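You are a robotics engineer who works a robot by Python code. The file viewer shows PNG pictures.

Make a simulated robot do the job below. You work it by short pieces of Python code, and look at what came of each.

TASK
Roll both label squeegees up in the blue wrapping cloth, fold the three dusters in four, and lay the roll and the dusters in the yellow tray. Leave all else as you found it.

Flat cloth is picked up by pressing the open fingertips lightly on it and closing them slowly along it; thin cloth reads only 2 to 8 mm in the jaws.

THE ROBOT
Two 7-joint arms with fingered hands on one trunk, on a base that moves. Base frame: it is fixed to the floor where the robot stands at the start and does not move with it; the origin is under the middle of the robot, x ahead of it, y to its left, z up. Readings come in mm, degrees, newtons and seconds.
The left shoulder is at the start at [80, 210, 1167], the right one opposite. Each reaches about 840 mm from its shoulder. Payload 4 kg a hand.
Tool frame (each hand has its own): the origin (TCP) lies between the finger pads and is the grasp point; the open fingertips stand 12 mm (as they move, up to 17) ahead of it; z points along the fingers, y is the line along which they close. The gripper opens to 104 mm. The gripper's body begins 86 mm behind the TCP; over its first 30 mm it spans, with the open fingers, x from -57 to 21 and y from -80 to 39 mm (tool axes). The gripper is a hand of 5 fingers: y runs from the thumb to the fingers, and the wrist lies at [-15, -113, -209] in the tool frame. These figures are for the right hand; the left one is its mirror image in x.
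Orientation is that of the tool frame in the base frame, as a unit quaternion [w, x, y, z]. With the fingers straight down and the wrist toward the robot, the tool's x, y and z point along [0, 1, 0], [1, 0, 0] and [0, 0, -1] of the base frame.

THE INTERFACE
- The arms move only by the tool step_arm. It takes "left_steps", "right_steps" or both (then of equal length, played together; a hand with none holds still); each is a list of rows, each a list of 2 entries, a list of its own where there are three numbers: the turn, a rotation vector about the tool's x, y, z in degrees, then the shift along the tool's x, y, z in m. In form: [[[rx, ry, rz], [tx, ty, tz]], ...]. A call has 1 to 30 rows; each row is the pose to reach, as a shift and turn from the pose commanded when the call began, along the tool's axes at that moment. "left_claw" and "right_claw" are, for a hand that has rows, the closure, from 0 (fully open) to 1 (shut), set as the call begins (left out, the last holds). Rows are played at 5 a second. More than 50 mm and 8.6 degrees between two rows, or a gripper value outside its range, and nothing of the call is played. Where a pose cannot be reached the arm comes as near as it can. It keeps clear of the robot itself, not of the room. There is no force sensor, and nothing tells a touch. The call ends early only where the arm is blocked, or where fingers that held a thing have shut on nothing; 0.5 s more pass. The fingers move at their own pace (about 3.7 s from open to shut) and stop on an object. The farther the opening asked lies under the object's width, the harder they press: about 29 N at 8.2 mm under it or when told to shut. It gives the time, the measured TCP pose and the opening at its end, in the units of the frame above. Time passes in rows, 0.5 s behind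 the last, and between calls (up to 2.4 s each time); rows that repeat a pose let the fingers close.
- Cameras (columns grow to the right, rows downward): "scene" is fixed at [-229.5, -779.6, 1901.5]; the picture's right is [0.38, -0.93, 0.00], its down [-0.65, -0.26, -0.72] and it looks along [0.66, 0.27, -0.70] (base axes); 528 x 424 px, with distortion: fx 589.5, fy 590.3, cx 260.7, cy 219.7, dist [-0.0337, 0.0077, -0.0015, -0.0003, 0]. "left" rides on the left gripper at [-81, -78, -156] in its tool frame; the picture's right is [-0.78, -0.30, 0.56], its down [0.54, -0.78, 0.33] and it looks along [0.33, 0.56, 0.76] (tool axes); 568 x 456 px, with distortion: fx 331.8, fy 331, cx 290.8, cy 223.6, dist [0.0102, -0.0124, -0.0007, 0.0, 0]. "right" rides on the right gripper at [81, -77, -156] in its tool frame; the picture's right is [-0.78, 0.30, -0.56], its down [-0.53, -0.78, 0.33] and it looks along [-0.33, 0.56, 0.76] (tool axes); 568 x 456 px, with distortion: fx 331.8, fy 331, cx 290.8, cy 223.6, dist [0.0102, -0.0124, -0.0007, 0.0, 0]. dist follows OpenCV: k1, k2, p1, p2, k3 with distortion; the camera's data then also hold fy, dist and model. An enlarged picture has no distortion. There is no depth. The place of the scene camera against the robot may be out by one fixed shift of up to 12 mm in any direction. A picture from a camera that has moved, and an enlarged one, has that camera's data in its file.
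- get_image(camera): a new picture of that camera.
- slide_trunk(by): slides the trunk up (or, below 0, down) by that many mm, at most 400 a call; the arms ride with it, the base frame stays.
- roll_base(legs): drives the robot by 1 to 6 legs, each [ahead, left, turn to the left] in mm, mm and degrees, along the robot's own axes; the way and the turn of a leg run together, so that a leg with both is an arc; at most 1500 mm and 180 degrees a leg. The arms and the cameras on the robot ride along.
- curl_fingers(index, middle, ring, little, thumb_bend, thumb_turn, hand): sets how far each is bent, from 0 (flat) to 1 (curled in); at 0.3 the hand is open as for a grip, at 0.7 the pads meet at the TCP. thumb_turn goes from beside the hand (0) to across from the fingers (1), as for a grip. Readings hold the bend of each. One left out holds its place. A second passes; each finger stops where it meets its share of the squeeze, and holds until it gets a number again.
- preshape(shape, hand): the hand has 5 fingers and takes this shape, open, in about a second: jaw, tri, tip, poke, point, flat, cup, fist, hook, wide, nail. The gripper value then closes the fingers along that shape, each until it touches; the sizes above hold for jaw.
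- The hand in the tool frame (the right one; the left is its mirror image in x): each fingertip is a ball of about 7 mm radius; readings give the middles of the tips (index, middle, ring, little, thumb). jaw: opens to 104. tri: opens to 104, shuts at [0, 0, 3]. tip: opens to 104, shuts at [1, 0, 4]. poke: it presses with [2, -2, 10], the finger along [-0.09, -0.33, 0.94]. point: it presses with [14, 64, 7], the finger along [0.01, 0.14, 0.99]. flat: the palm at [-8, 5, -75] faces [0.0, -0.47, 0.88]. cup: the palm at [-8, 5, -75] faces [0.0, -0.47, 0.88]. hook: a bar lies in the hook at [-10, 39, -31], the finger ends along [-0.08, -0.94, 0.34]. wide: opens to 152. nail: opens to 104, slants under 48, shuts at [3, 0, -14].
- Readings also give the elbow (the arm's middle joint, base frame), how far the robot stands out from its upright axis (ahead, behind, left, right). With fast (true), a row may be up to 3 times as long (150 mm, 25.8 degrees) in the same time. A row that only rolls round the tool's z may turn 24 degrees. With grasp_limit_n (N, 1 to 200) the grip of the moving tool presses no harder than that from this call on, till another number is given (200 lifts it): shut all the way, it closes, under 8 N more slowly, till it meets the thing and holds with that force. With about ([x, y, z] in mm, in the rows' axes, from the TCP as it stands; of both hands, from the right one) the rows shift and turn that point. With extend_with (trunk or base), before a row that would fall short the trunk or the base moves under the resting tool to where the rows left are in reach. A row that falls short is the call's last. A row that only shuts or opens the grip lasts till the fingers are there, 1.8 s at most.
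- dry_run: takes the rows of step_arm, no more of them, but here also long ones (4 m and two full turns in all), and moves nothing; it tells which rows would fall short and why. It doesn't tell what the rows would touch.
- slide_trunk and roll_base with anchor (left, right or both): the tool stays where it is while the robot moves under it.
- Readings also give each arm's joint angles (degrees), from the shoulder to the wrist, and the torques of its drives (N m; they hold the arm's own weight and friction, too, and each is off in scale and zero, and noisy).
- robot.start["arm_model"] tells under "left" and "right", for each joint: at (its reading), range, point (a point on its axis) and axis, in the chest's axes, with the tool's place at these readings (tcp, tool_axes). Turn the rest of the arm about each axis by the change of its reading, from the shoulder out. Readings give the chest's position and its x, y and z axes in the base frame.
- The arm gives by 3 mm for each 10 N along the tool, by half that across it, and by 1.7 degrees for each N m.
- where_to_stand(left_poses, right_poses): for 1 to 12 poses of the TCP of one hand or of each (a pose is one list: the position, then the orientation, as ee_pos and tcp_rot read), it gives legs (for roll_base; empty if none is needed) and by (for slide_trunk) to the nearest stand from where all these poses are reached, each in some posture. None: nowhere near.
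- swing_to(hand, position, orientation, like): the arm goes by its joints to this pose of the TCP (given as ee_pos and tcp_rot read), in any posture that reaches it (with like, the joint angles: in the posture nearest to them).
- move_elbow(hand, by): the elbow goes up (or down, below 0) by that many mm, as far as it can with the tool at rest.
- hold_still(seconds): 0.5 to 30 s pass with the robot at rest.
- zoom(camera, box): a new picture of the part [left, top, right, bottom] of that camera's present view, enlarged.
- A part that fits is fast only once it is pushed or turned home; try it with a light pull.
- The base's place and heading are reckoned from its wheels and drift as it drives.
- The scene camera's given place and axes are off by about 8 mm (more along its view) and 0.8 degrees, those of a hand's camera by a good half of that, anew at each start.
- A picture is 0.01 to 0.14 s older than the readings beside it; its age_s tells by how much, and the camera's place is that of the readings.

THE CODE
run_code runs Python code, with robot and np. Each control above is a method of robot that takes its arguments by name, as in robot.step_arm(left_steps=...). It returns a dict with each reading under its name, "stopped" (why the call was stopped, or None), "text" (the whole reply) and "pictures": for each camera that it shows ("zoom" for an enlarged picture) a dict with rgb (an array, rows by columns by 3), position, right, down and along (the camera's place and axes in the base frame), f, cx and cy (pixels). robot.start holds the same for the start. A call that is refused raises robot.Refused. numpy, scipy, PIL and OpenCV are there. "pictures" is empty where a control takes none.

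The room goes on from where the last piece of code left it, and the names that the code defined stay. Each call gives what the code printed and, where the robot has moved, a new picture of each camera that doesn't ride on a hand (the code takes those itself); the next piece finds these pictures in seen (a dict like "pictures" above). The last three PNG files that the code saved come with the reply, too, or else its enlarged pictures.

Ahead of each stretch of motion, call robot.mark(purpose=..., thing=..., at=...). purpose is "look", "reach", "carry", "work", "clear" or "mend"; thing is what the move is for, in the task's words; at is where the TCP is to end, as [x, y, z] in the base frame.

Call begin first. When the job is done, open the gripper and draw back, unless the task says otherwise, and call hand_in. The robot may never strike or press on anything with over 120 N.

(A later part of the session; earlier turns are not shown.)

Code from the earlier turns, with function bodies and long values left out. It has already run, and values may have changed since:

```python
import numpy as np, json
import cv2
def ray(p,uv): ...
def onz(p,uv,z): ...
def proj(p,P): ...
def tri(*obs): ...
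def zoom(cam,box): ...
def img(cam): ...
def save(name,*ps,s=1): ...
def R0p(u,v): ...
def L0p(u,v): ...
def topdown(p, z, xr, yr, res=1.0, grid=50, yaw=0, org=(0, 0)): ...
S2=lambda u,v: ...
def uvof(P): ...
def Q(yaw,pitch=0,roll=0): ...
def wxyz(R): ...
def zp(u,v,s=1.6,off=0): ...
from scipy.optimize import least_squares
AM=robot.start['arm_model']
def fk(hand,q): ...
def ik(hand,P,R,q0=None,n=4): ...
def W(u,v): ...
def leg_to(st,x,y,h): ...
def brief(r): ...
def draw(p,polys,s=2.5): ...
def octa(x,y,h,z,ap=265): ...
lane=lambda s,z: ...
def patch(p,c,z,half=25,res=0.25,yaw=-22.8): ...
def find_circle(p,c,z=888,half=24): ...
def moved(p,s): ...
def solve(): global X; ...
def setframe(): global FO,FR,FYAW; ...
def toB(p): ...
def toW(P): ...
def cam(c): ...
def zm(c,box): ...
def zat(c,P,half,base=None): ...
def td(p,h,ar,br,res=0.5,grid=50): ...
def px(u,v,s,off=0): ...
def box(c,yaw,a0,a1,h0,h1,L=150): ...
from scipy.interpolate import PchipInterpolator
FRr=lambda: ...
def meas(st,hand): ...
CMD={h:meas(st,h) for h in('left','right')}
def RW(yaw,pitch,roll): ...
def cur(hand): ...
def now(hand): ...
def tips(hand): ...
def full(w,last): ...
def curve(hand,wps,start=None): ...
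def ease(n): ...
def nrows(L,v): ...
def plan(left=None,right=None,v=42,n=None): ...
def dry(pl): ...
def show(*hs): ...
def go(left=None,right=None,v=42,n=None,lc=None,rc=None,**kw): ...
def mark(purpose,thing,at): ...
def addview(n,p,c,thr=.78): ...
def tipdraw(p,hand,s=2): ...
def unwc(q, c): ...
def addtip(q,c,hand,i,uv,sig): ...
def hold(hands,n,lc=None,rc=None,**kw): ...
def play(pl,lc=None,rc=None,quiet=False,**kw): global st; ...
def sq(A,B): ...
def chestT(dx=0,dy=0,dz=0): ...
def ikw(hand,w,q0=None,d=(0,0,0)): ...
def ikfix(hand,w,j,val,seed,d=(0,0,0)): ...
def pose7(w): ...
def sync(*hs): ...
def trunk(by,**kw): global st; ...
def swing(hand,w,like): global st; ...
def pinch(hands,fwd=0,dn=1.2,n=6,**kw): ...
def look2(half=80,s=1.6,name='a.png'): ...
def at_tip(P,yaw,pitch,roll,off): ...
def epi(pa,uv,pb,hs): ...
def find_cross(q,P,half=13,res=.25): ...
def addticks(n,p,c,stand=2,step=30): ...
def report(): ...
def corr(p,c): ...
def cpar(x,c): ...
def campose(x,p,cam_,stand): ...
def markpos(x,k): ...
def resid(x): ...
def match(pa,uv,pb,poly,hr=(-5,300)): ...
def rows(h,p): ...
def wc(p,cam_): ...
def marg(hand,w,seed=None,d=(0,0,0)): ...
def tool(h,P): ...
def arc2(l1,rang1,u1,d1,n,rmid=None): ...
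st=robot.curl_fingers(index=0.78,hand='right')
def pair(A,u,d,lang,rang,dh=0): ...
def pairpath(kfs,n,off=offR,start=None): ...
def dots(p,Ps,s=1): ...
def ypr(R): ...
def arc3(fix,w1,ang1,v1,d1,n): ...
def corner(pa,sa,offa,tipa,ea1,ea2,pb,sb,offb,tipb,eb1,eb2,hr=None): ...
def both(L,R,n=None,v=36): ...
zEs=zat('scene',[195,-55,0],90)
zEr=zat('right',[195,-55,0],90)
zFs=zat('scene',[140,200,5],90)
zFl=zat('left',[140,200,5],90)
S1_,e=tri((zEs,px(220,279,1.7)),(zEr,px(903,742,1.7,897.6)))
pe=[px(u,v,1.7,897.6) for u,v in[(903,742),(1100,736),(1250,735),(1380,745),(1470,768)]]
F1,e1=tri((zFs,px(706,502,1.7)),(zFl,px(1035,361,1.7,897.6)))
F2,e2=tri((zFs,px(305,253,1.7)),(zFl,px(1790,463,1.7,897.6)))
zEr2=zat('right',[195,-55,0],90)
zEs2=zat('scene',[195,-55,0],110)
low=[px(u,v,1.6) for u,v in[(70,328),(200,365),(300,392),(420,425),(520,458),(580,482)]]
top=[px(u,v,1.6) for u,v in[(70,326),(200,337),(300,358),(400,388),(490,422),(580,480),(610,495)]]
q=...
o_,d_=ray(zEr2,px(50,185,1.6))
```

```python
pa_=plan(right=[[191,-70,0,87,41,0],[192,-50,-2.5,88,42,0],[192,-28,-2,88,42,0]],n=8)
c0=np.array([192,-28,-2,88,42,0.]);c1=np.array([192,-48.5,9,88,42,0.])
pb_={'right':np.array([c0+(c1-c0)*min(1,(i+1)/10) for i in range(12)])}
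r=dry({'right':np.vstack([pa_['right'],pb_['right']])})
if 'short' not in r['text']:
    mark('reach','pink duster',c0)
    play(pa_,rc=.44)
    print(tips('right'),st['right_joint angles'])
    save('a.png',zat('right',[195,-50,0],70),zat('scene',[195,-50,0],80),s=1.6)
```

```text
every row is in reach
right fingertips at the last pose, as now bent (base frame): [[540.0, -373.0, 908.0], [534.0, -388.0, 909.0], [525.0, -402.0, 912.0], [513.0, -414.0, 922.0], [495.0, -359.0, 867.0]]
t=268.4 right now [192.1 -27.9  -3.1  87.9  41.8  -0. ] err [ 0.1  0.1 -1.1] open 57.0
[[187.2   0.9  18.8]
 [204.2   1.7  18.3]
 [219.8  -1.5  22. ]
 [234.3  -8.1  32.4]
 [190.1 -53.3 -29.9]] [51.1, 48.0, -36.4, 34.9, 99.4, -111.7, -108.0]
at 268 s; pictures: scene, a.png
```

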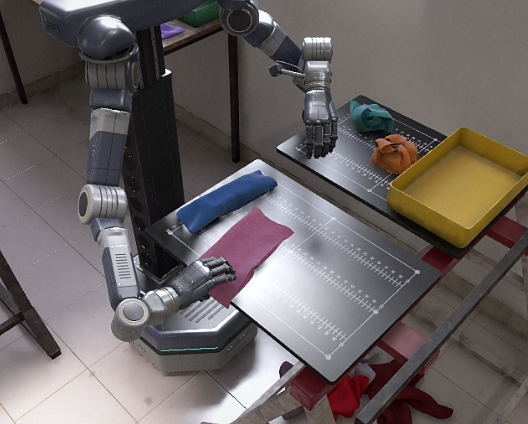

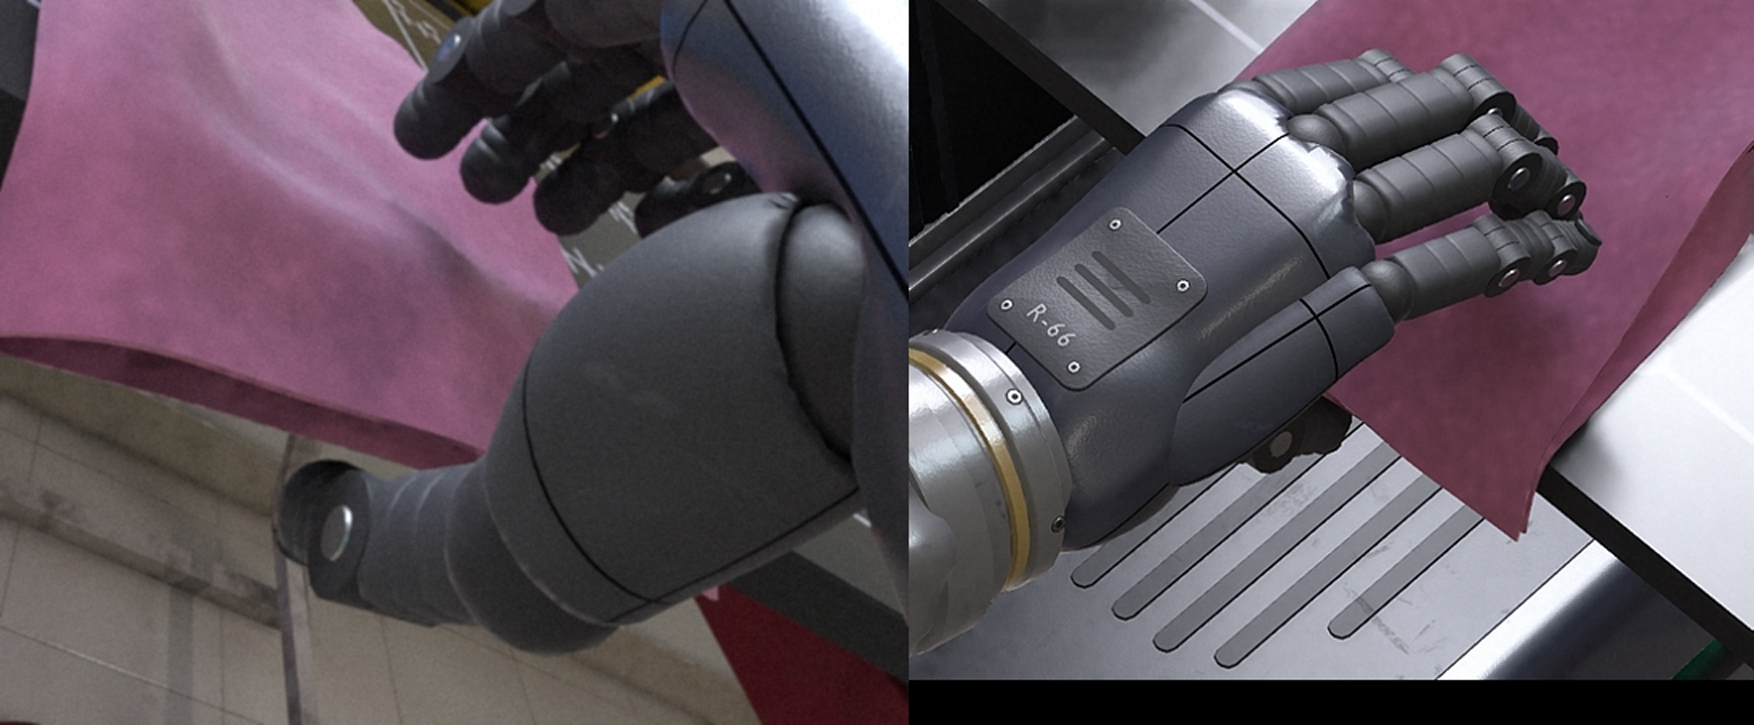

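```python
c0=np.array([192,-26.5,-2,88,42,0.]);c1=np.array([192,-47,9.5,88,42,0.])
pb_={'right':np.array([c0+(c1-c0)*min(1,(i+1)/10) for i in range(11)])}
mark('work','pink duster',c1)
play(pb_,rc=1,grasp_limit_n=10)
print(tips('right'),st['right_fingertips'],st['right_joint torques'])
save('a.png',zat('right',now('right')[:3],60),zat('scene',[195,-50,0],80),s=1.6)
```

```text
t=271.1 right now [191.7 -47.1   9.1  88.   41.7  -0.2] err [-0.3 -0.1 -0.4] open 0.0
[[186.3 -40.5   7.8]
 [202.7 -42.7   6.8]
 [218.2 -48.1  10. ]
 [234.3 -55.   19. ]
 [192.2 -52.5  -1. ]] [[5.6, 3.9, 5.2], [-10.8, 2.0, 4.9], [-26.5, 0.4, -0.7], [-42.9, 1.7, -11.6], [-0.6, -10.8, 3.9]] [0.37, 16.58, 2.13, 3.13, 0.6, -0.22, -0.06]
at 271 s; pictures: scene, a.png
```

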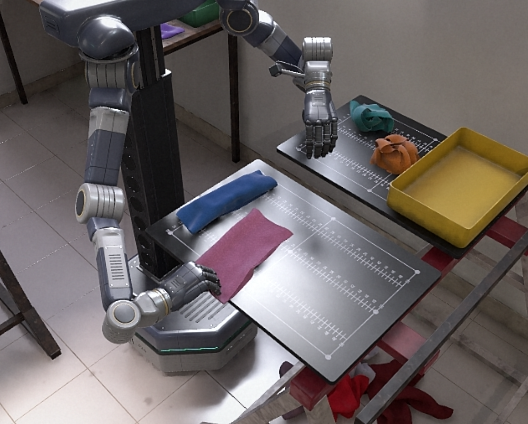

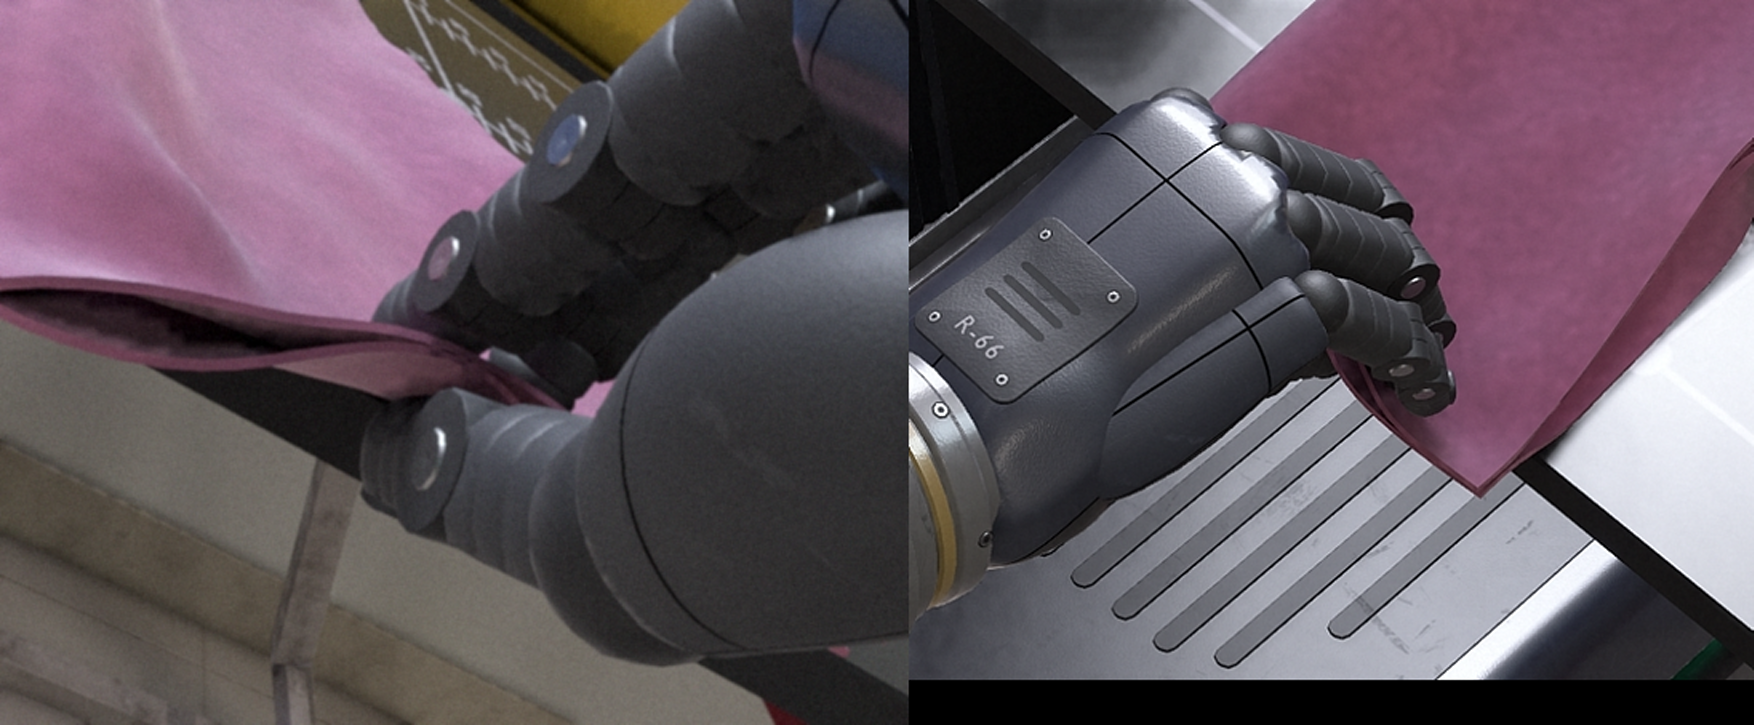

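```python
R=[[190,-36,50,90,34,0],[185,-5,89,92,22,0],[177,45,113,94,6,0],[167,102,106,96,-12,0]]
pl=plan(right=R,left=[[150,390,175,-55,15,0]],n=14)
r=dry(pl)
if 'short' not in r['text']:
    mark('work','pink duster',R[-1])
    play(pl)
    zs=zat('scene',[160,110,40],170);pL=cam('left');zl=zat('left',[150,170,20],130)
    save('a.png',zs,zl,s=1.7)
```

```text
every row is in reach
left fingertips at the last pose, as now bent (base frame): [[914.0, -490.0, 1059.0], [918.0, -507.0, 1059.0], [922.0, -523.0, 1063.0], [927.0, -537.0, 1075.0], [961.0, -485.0, 1047.0]]
right fingertips at the last pose, as now bent (base frame): [[668.0, -395.0, 983.0], [662.0, -412.0, 982.0], [657.0, -426.0, 988.0], [656.0, -442.0, 999.0], [652.0, -397.0, 986.0]]
t=275.2 left now [150.1 390.5 174.  -54.9  15.   -0.1] err [ 0.1  0.5 -1. ] open 32.2
t=275.2 right now [167.6 102.1 104.7  96.  -11.8   0. ] err [ 0.6  0.1 -1.3] open 0.0
at 275 s; pictures: scene, a.png
```

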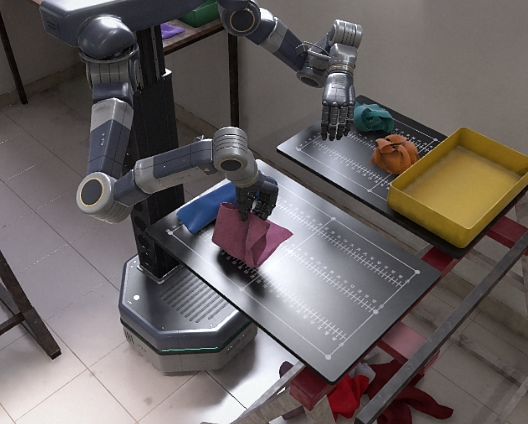

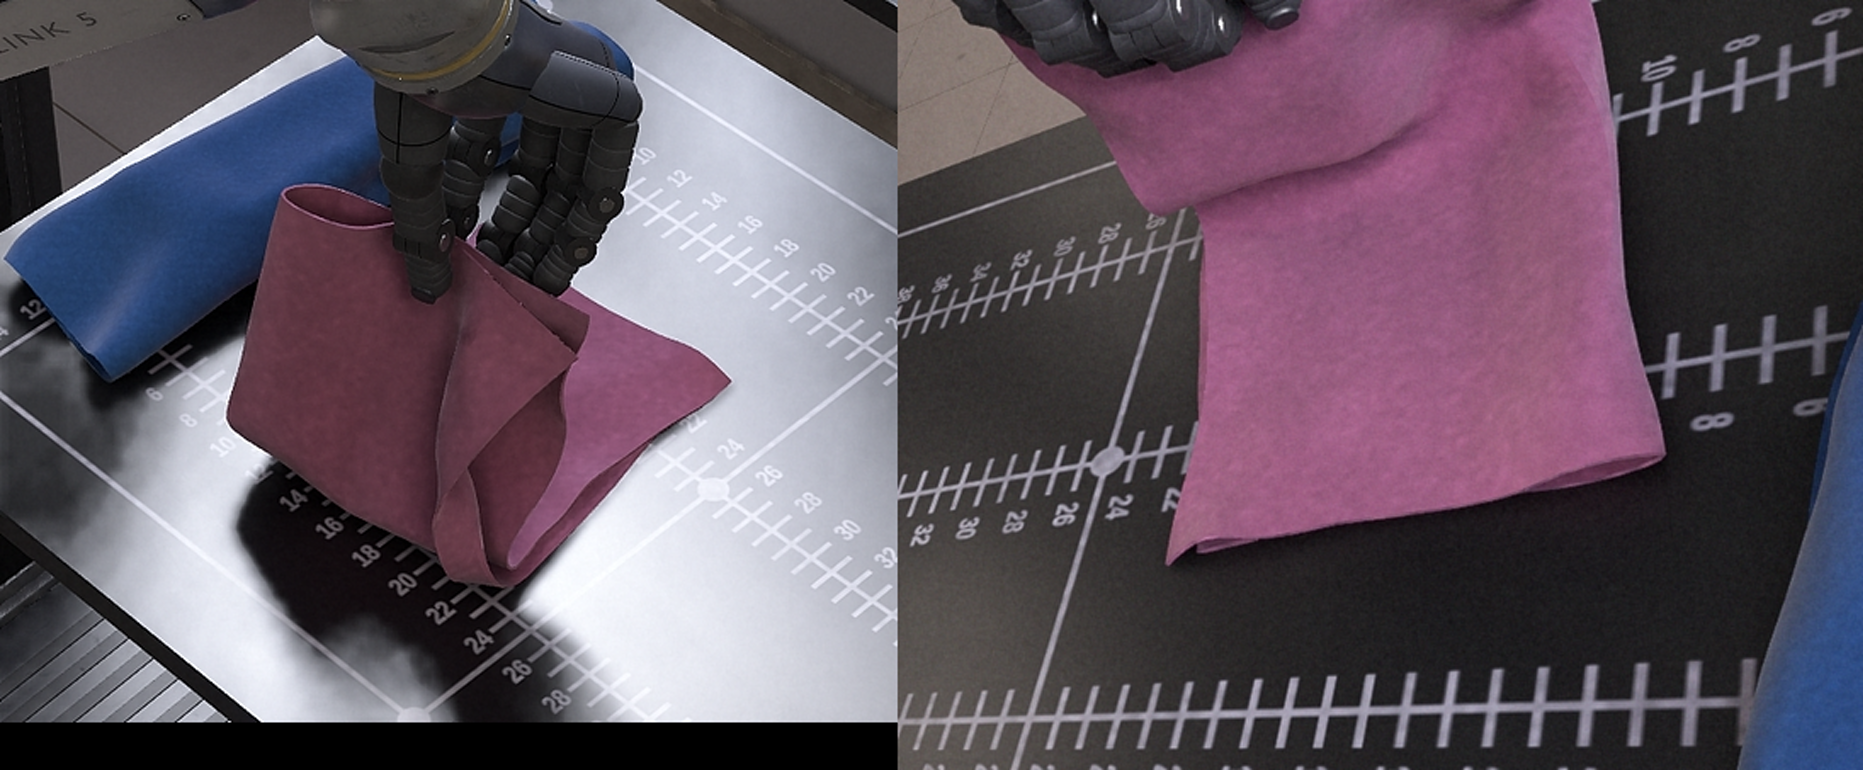

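```python
z1=zat('scene',[200,90,55],80);pR=cam('right')
save('a.png',z1,pR,s=1.7);save('b.png',cam('left'),s=1.6)
print(onz(zl,px(1168,566,1.7,897.6),1),onz(zl,px(1665,455,1.7,897.6),8),onz(zs,px(731,381,1.7),1))
```

```text
[212.7 208.7   1. ] [ 85.3 196.6   8. ] [216.5 207.    1. ]
at 275 s; pictures: a.png, b.png
```

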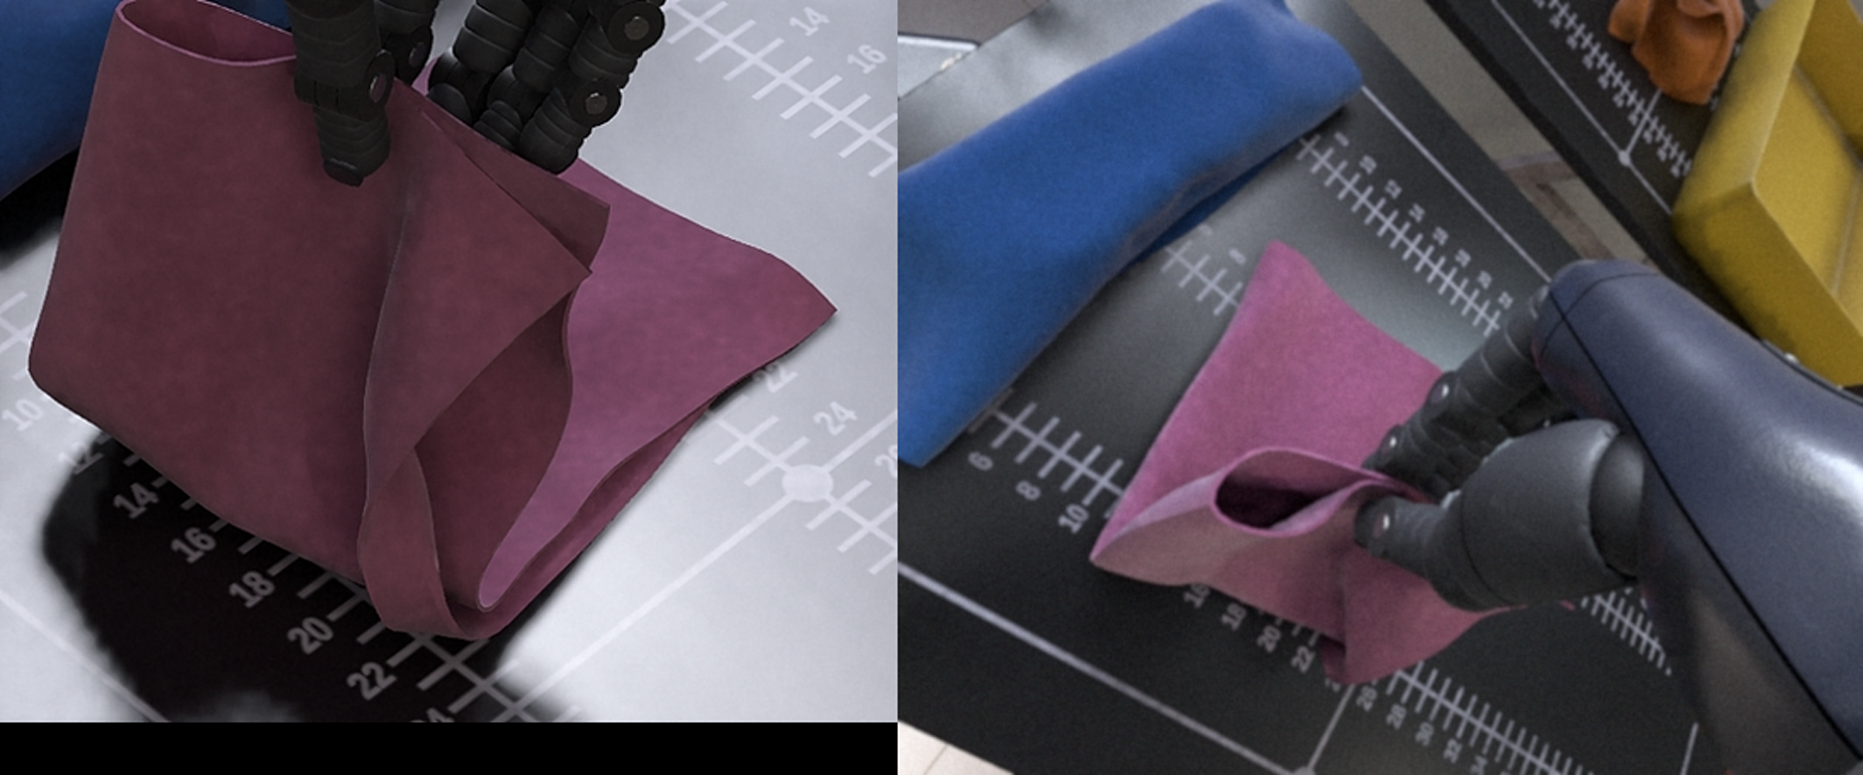

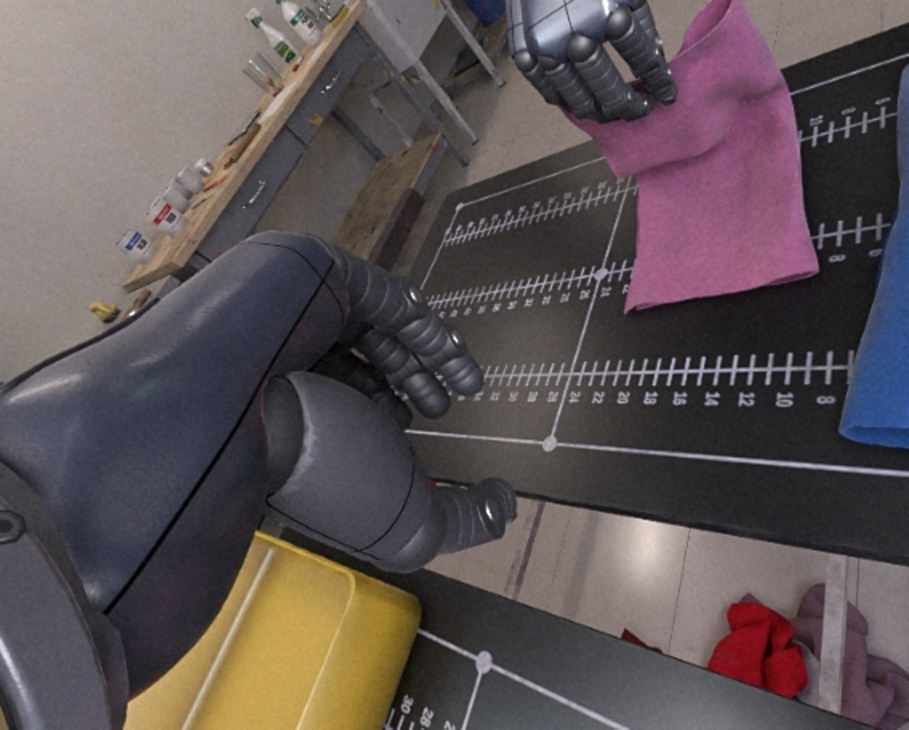

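```python
R=[[160,148,76,96,-24,0],[155,175,44,96,-32,0],[152.5,186,24,96,-35,0]]
pl=plan(right=R,n=8)
r=dry(pl)
if 'short' not in r['text']:
    mark('work','pink duster',R[-1])
    play(pl)
    zs=zat('scene',[160,135,20],120);zl=zat('left',[150,170,20],110);pR=cam('right')
    save('a.png',zs,zl,s=1.7);save('b.png',pR,s=1.6)
```

```text
every row is in reach
right fingertips at the last pose, as now bent (base frame): [[748.0, -413.0, 901.0], [742.0, -427.0, 901.0], [740.0, -444.0, 906.0], [744.0, -460.0, 915.0], [736.0, -414.0, 909.0]]
t=277.4 right now [152.3 185.7  22.5  96.1 -35.2   0.1] err [-0.2 -0.3 -1.5] open 0.0
at 277 s; pictures: scene, a.png, b.png
```

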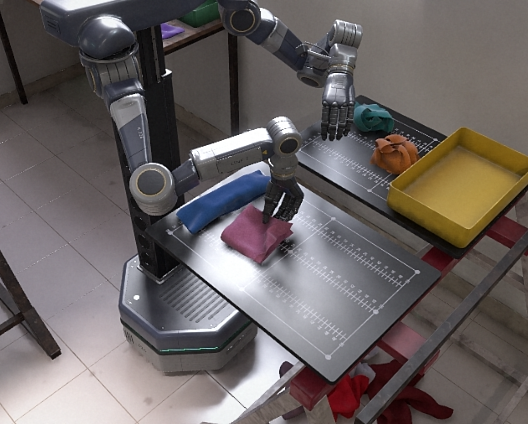

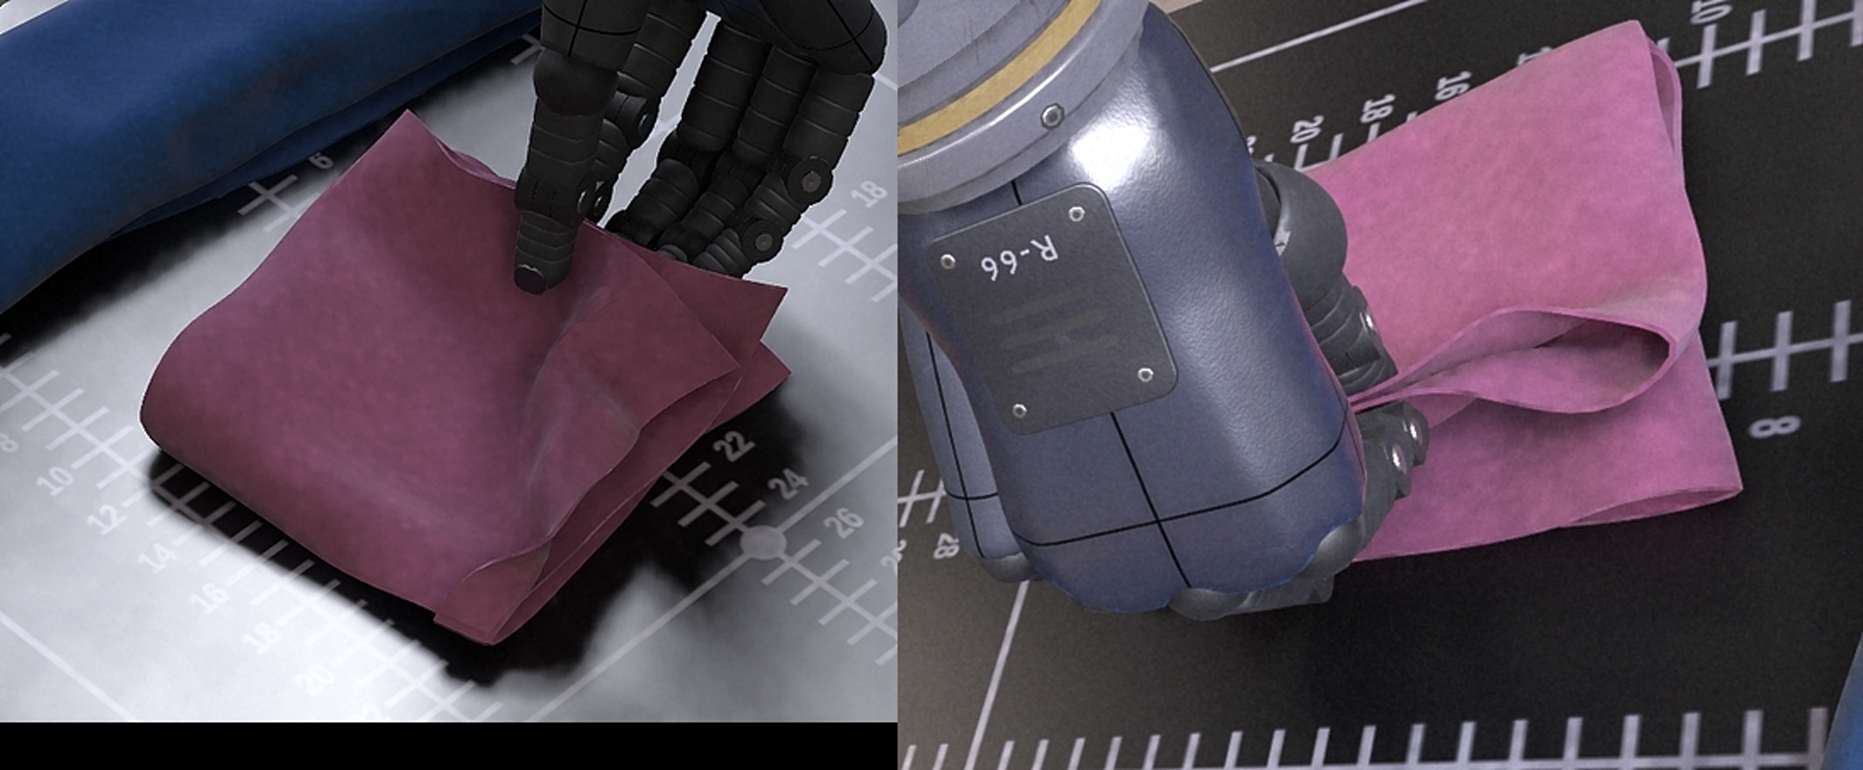

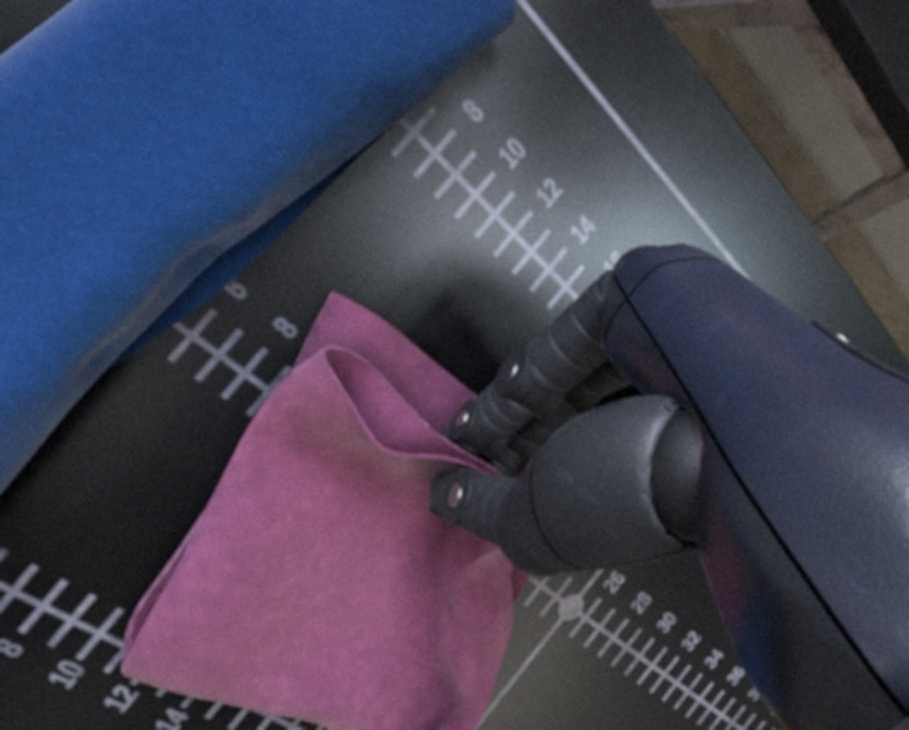

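```python
c=cur('right');u_=np.array([np.cos(np.radians(96)),np.sin(np.radians(96)),0,0,0,0]);z_=np.array([0,0,1.,0,0,0])
first=np.array([c+u_*x+z_*y for x,y in[(1,1),(5,3),(12,5),(22,9),(31,20)]])
CM0=CMD['right'];w_=first[-1];CMD['right']=(toB(w_[:3]),FRr()*RW(*w_[3:6]))
wr=[130,30,170,35,5,10]
P2=plan(right=[[148,205,95,90,-25,0],[140,120,155,65,-8,4],wr],v=42);CMD['right']=CM0
pl={'right':np.vstack([first,P2['right']])}
r=dry(pl)
if 'short' not in r['text']:
    mark('clear','pink duster',wr)
    play(pl,rc=.72)
    zs=zat('scene',[160,135,20],120);zl=zat('left',[150,150,20],110);zr=zat('right',[150,150,20],110)
    save('a.png',zs,zl,s=1.7);save('b.png',zr,s=1.6)
```

```text
every row is in reach
right fingertips at the last pose, as now bent (base frame): [[617.0, -340.0, 1049.0], [602.0, -342.0, 1045.0], [585.0, -345.0, 1047.0], [569.0, -349.0, 1057.0], [609.0, -328.0, 1047.0]]
t=281.2 right now [130.2  30.1 169.6  35.    5.2   9.9] err [ 0.2  0.1 -0.4] open 29.1
at 281 s; pictures: scene, a.png, b.png
```

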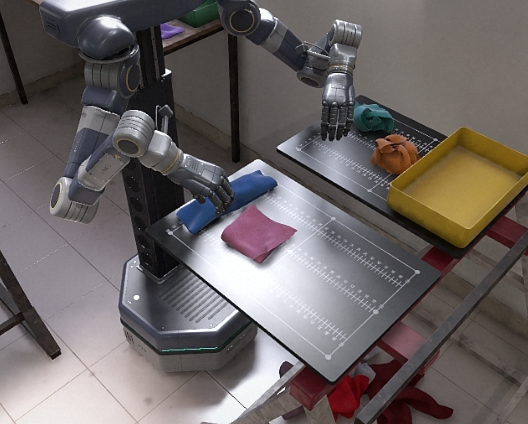

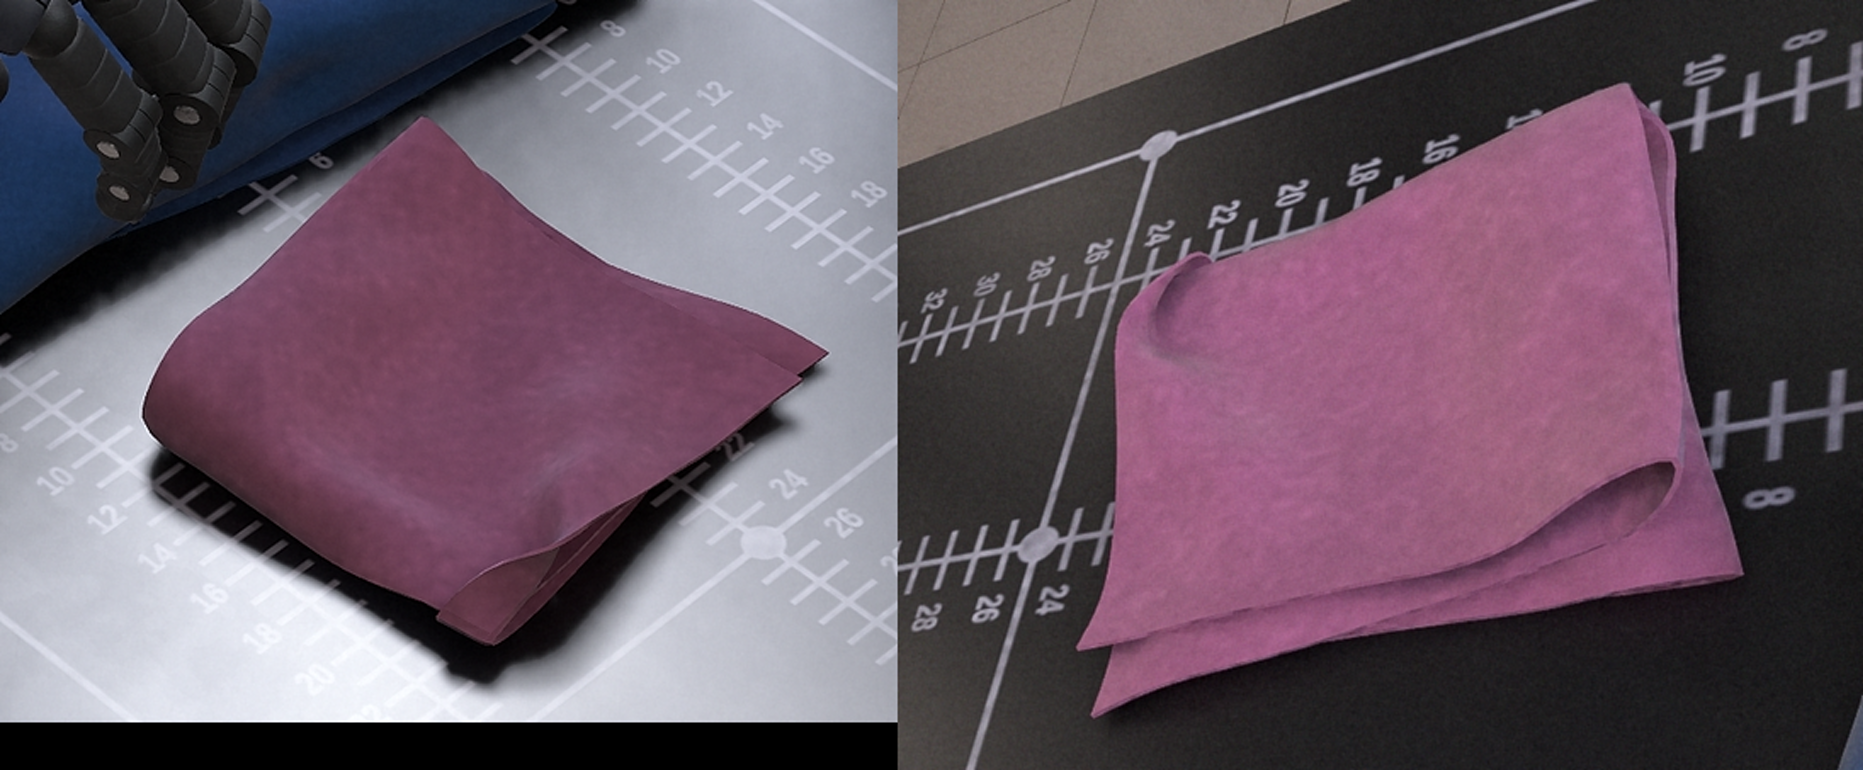

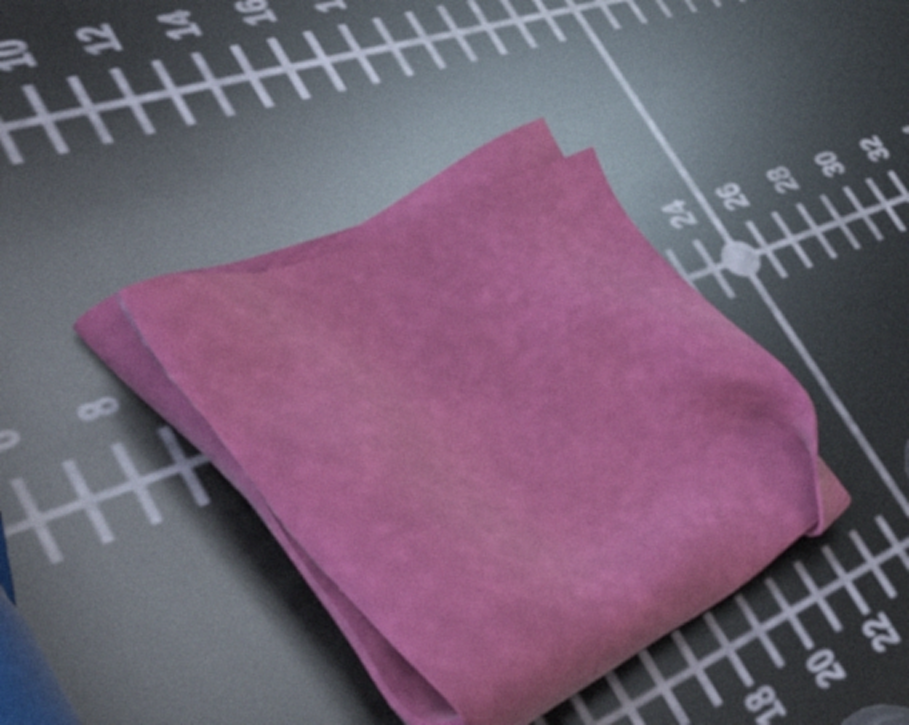

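```python
print('far spine2',tri((zs,px(497,644,1.7)),(zr,px(850,502,1.6))))
print('near spine2',onz(zs,px(146,425,1.7),12),onz(zs,px(300,562,1.7),10))
print('top open spine1',tri((zs,px(422,117,1.7)),(zl,px(1675,463,1.7,897.6)),(zr,px(120,292,1.6))))
print('bot open spine1',tri((zl,px(1742,574,1.7,897.6)),(zr,px(74,327,1.6))))
print('free corners',tri((zs,px(828,353,1.7)),(zr,px(543,118,1.6))),tri((zs,px(802,377,1.7)),(zl,px(1076,650,1.7,897.6)),(zr,px(594,148,1.6))),onz(zl,px(1091,716,1.7,897.6),3))
zO=zat('scene',[220,645,25],110);zT=zat('scene',[45,760,25],120)
save('a.png',zO,zT,s=1.7)
save('b.png',zat('right',[150,650,25],260),s=1.7)
```

```text
far spine2 (array([230.2,  76.8,   8.2]), [2.2, 2.2])
near spine2 [111.6  66.5  12. ] [175.1  62.3  10. ]
top open spine1 (array([ 90. , 192. ,  26.9]), [0.8, 1.9, 2.2])
bot open spine1 (array([ 83.4, 200.6,   1. ]), [2.2, 2.2])
free corners (array([218.3, 220. ,   4.9]), [0.8, 0.8]) (array([222.3, 204.6,   7.9]), [1.8, 2.4, 2.8]) [213.5 223.4   3. ]
at 281 s; pictures: a.png, b.png
```

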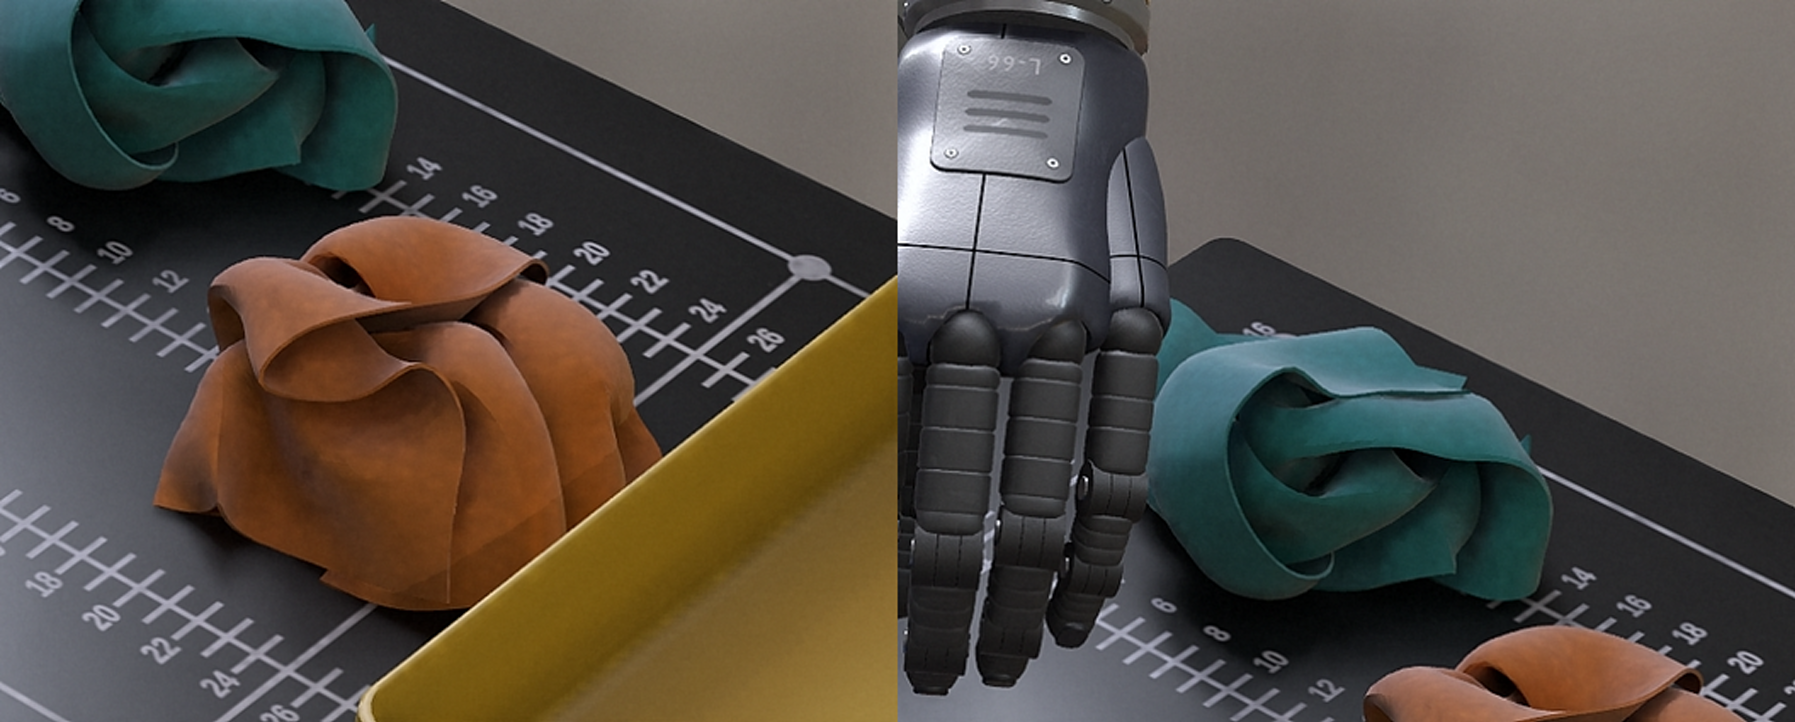

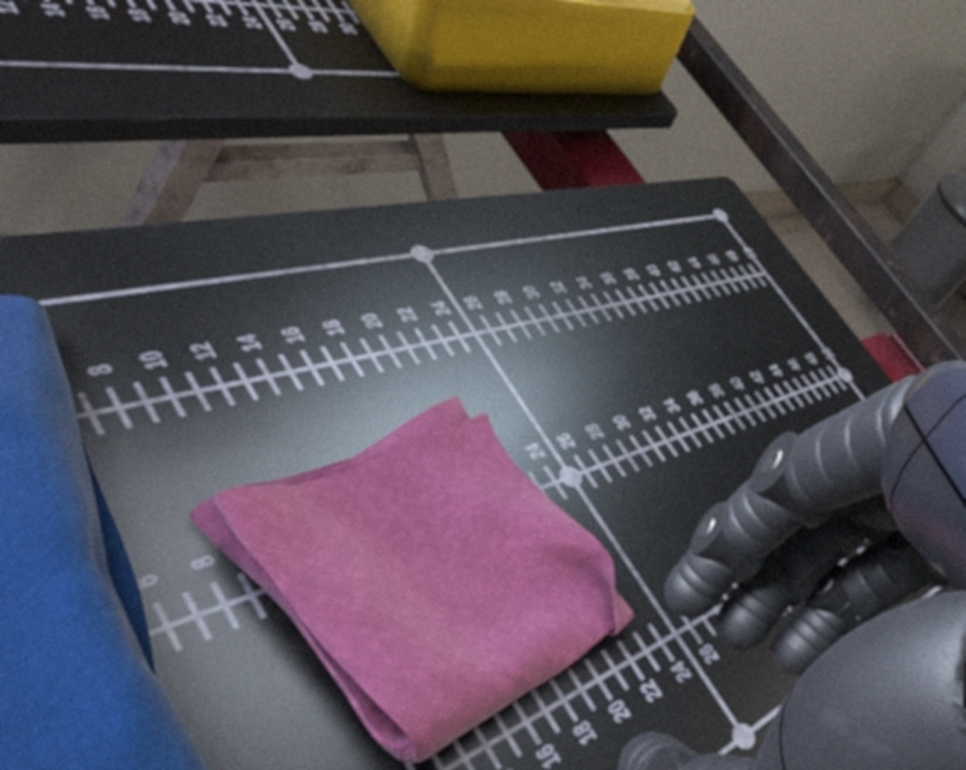

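```python
def pushpath(c0,c1,y0,ymid,y1,off,n,h=12.8,bow=.5):
    t=np.linspace(0,1,200);yw=PchipInterpolator([0,.35,.6,1],[y0,ymid,ymid,y1])(t)
    hd=np.radians(90+bow*2*(yw-y0)*.5);d=np.cumsum(np.c_[np.cos(hd),np.sin(hd)],0)
    D=np.array(c1)-c0;d=d/np.linalg.norm(d[-1])*np.linalg.norm(D);an=np.arctan2(D[1],D[0])-np.arctan2(d[-1,1],d[-1,0])
    d=d@np.array([[np.cos(an),np.sin(an)],[-np.sin(an),np.cos(an)]]);C=np.array(c0)+d
    out=[]
    for s in ease(n):
        i=int(round(s*199));a_=np.radians(yw[i]-y0);o=np.array([[np.cos(a_),-np.sin(a_)],[np.sin(a_),np.cos(a_)]])@off
        out.append(np.r_[C[i]+o,h,yw[i],0,0])
    return np.array(out)
PPp=pushpath([160,138],[270,308],9,-22,-1,np.array([8,-80.]),16,bow=.9);print(PPp[:,[0,1,3]])
w0=np.array([170,46,12.8,9,0,0]);wl=[110,590,150,0,25,0]
print(marg('left',wl),marg('right',list(PPp[8])),marg('right',list(PPp[-1])))
pl=plan(right=[[160,36,60,15,1,2],w0],left=[wl],n=12)
r=dry(pl)
```

```text
[[165.2  62.7   6.2]
 [159.3  71.5   0.1]
 [153.8  84.   -7.4]
 [151.  100.  -15. ]
 [153.2 115.  -20.2]
 [160.5 127.9 -22. ]
 [170.2 139.8 -22. ]
 [179.9 151.6 -22. ]
 [188.9 162.7 -22. ]
 [199.2 174.3 -21.6]
 [211.3 185.2 -19.5]
 [225.  195.8 -15.8]
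 [239.5 206.9 -10.9]
 [251.4 216.5  -6.4]
 [260.2 224.2  -2.7]
 [264.  227.8  -1. ]]
(16, array([ 68.,  14., -30., 131.,  40., -86., -19.]), array([-222.,  520.,   40.])) (15, array([   8.,   23.,  -40.,  104.,  -16., -100.,   52.]), array([-104.,   22.,   54.])) (30, array([ 12.,  41., -53.,  86.,   7., -85.,  46.]), array([-21.,  -2., 103.]))
every row is in reach
left fingertips at the last pose, as now bent (base frame): [[1125.0, -547.0, 1038.0], [1141.0, -553.0, 1038.0], [1157.0, -558.0, 1042.0], [1172.0, -560.0, 1054.0], [1147.0, -507.0, 1019.0]]
right fingertips at the last pose, as now bent (base frame): [[612.0, -404.0, 891.0], [595.0, -401.0, 891.0], [580.0, -398.0, 895.0], [564.0, -396.0, 907.0], [616.0, -360.0, 892.0]]
at 281 s; pictures: scene
```

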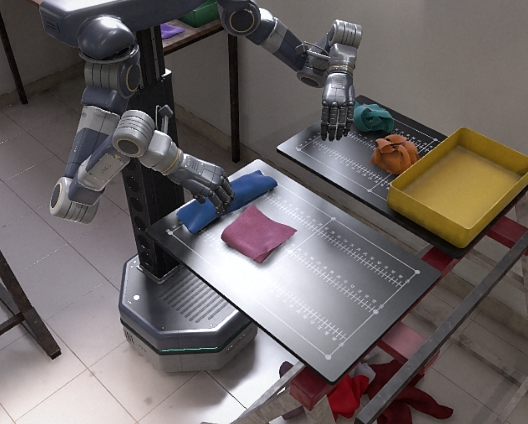

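```python
print(toW(st['right_elbow']),toW(st['left_elbow']),st['right_joint angles'],st['left_joint angles'])
def lowel(hand,w,seed,d):
    "posture nearest to the seed"
    q,e,el=ikw(hand,w,np.array(seed,float),d);return np.round(q),np.round(el)
keys=[('right',[190,163,13,-22,0,0]),('right',[155,-47,9,88,42,0]),('right',[155,-80,0,80,40,0]),('right',[200,265,150,-20,0,88]),('right',[255,-54,325,0,0,0]),('right',[100,-60,125,0,-10,0]),
      ('left',[200,335,400,-30,35,0]),('left',[200,335,400,-90,35,0]),('left',[255,200,325,-90,35,0]),('left',[215,200,20,-85,28,0]),('left',[170,575,15,0,30,0]),('left',[-30,780,15,-30,30,0])]
for dz in(0,60,100,168):
    print('dz',dz)
    for h_,w_ in keys:
        m=marg(h_,w_,None,(0,0,dz));print('  ',h_,w_,m[0],m[2])
```

```text
[-124.7 -160.6  128.4] [-111.9  653.5  138.4] [67.8, 49.0, -46.0, 115.9, 74.8, -99.0, -3.0] [50.9, 51.2, -52.3, 111.2, 76.0, -83.3, -18.4]
dz 0
   right [190, 163, 13, -22, 0, 0] 16 [-110.   33.   51.]
   right [155, -47, 9, 88, 42, 0] 15 [-112. -203.  191.]
   right [155, -80, 0, 80, 40, 0] 18 [-137. -208.  186.]
   right [200, 265, 150, -20, 0, 88] 36 [-260.   75.   42.]
   right [255, -54, 325, 0, 0, 0] 23 [ -58. -217.  365.]
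   right [100, -60, 125, 0, -10, 0] 20 [-193. -232.  215.]
   left [200, 335, 400, -30, 35, 0] 36 [-22. 677. 310.]
   left [200, 335, 400, -90, 35, 0] 24 [ 19. 624. 291.]
   left [255, 200, 325, -90, 35, 0] 39 [ 51. 546. 274.]
   left [215, 200, 20, -85, 28, 0] 57 [-36. 566. 131.]
   left [170, 575, 15, 0, 30, 0] 36 [-261.  422.   39.]
   left [-30, 780, 15, -30, 30, 0] 6 [-268.  609.   75.]
dz 60
   right [190, 163, 13, -22, 0, 0] 10 [-213.  245.  173.]
   right [155, -47, 9, 88, 42, 0] 11 [ -85. -179.  233.]
   right [155, -80, 0, 80, 40, 0] 15 [-108. -188.  230.]
   right [200, 265, 150, -20, 0, 88] 37 [-274.  159.  127.]
   right [255, -54, 325, 0, 0, 0] 25 [ -63. -221.  374.]
   right [100, -60, 125, 0, -10, 0] 18 [-209. -175.  190.]
   left [200, 335, 400, -30, 35, 0] 29 [-35. 674. 309.]
   left [200, 335, 400, -90, 35, 0] 23 [  9. 615. 298.]
   left [255, 200, 325, -90, 35, 0] 38 [ 39. 538. 285.]
   left [215, 200, 20, -85, 28, 0] 54 [-44. 553. 177.]
   left [170, 575, 15, 0, 30, 0] 45 [-267.  406.  102.]
   left [-30, 780, 15, -30, 30, 0] 8 [-259.  600.  129.]
dz 100
   right [190, 163, 13, -22, 0, 0] 31 [-125.  -18.  153.]
   right [155, -47, 9, 88, 42, 0] 6 [ -51. -144.  260.]
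   right [155, -80, 0, 80, 40, 0] 8 [ -72. -159.  257.]
   right [200, 265, 150, -20, 0, 88] 36 [-273.  162.  168.]
   right [255, -54, 325, 0, 0, 0] 22 [ -57. -204.  353.]
   right [100, -60, 125, 0, -10, 0] 15 [-205.  -67.  156.]
   left [200, 335, 400, -30, 35, 0] 27 [-50. 664. 303.]
   left [200, 335, 400, -90, 35, 0] 25 [ -4. 618. 313.]
   left [255, 200, 325, -90, 35, 0] 41 [ 29. 546. 310.]
   left [215, 200, 20, -85, 28, 0] 47 [-48. 538. 209.]
   left [170, 575, 15, 0, 30, 0] 44 [-267.  402.  143.]
   left [-30, 780, 15, -30, 30, 0] 11 [-253.  600.  169.]
dz 168
   right [190, 163, 13, -22, 0, 0] 12 [-221.  189.  241.]
   right [155, -47, 9, 88, 42, 0] -31 [ -51. -124.  307.]
   right [155, -80, 0, 80, 40, 0] -29 [ -67. -135.  305.]
   right [200, 265, 150, -20, 0, 88] -2 [-237.  -26.  213.]
   right [255, -54, 325, 0, 0, 0] 22 [ -67. -169.  342.]
   right [100, -60, 125, 0, -10, 0] 25 [-218.   25.  204.]
   left [200, 335, 400, -30, 35, 0] 25 [-97. 594. 269.]
   left [200, 335, 400, -90, 35, 0] 27 [-29. 620. 346.]
   left [255, 200, 325, -90, 35, 0] 44 [ 13. 547. 349.]
   left [215, 200, 20, -85, 28, 0] 28 [-38. 508. 277.]
   left [170, 575, 15, 0, 30, 0] 42 [-263.  409.  209.]
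   left [-30, 780, 15, -30, 30, 0] 16 [-240.  616.  245.]
at 281 s; pictures: none, as the robot has not moved
```

```python
def track(hand,path,q=None,d=(0,0,0),show_=True):
    "least-change joint tracking: a guess of where the elbow goes"
    c,Rc=chestT(*d);lo,hi=np.array(AM[hand]['range']).T;q=np.array(st[hand+'_joint angles'] if q is None else q,float);E=[]
    for w_ in path:
        P_=Rc.T@(toB(w_[:3])-c);R_=Rc.T@(FRr()*RW(*w_[3:6])).as_matrix();q0=q.copy()
        f=lambda x:(lambda p,r,_:np.r_[p-P_,cv2.Rodrigues(r@R_.T)[0].ravel()*300,(x-q0)*.02])(*fk(hand,x))
        q=least_squares(f,np.clip(q,lo+.01,hi-.01),bounds=(lo,hi),max_nfev=20).x;E.append(toW(c+Rc@fk(hand,q)[2][3]))
    E=np.array(E)
    if show_: print(hand,'lowest elbow',np.round(E[E[:,2].argmin()]),'last',np.round(E[-1]),np.round(q))
    return q,E
mark('reach','pink duster',w0)
trunk(65)
wl=[110,590,160,0,25,0]
pl=plan(right=[[160,36,70,15,1,2],w0],left=[wl],n=12)
track('right',np.vstack([pl['right'],PPp]));track('left',pl['left'])
r=dry(pl)
```

```text
right lowest elbow [-221.   30.  102.] last [-168.  283.  224.] [107. -54. -90.  84. -48. -48. -10.]
left lowest elbow [-244.  459.  101.] last [-245.  453.  101.] [ 80.   1. -41. 128.  39. -77. -33.]
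every row is in reach
left fingertips at the last pose, as now bent (base frame): [[1125.0, -548.0, 1050.0], [1141.0, -554.0, 1050.0], [1157.0, -559.0, 1053.0], [1173.0, -561.0, 1065.0], [1147.0, -508.0, 1030.0]]
right fingertips at the last pose, as now bent (base frame): [[613.0, -403.0, 891.0], [596.0, -400.0, 891.0], [580.0, -397.0, 895.0], [564.0, -395.0, 907.0], [616.0, -359.0, 892.0]]
at 283 s; pictures: scene
```

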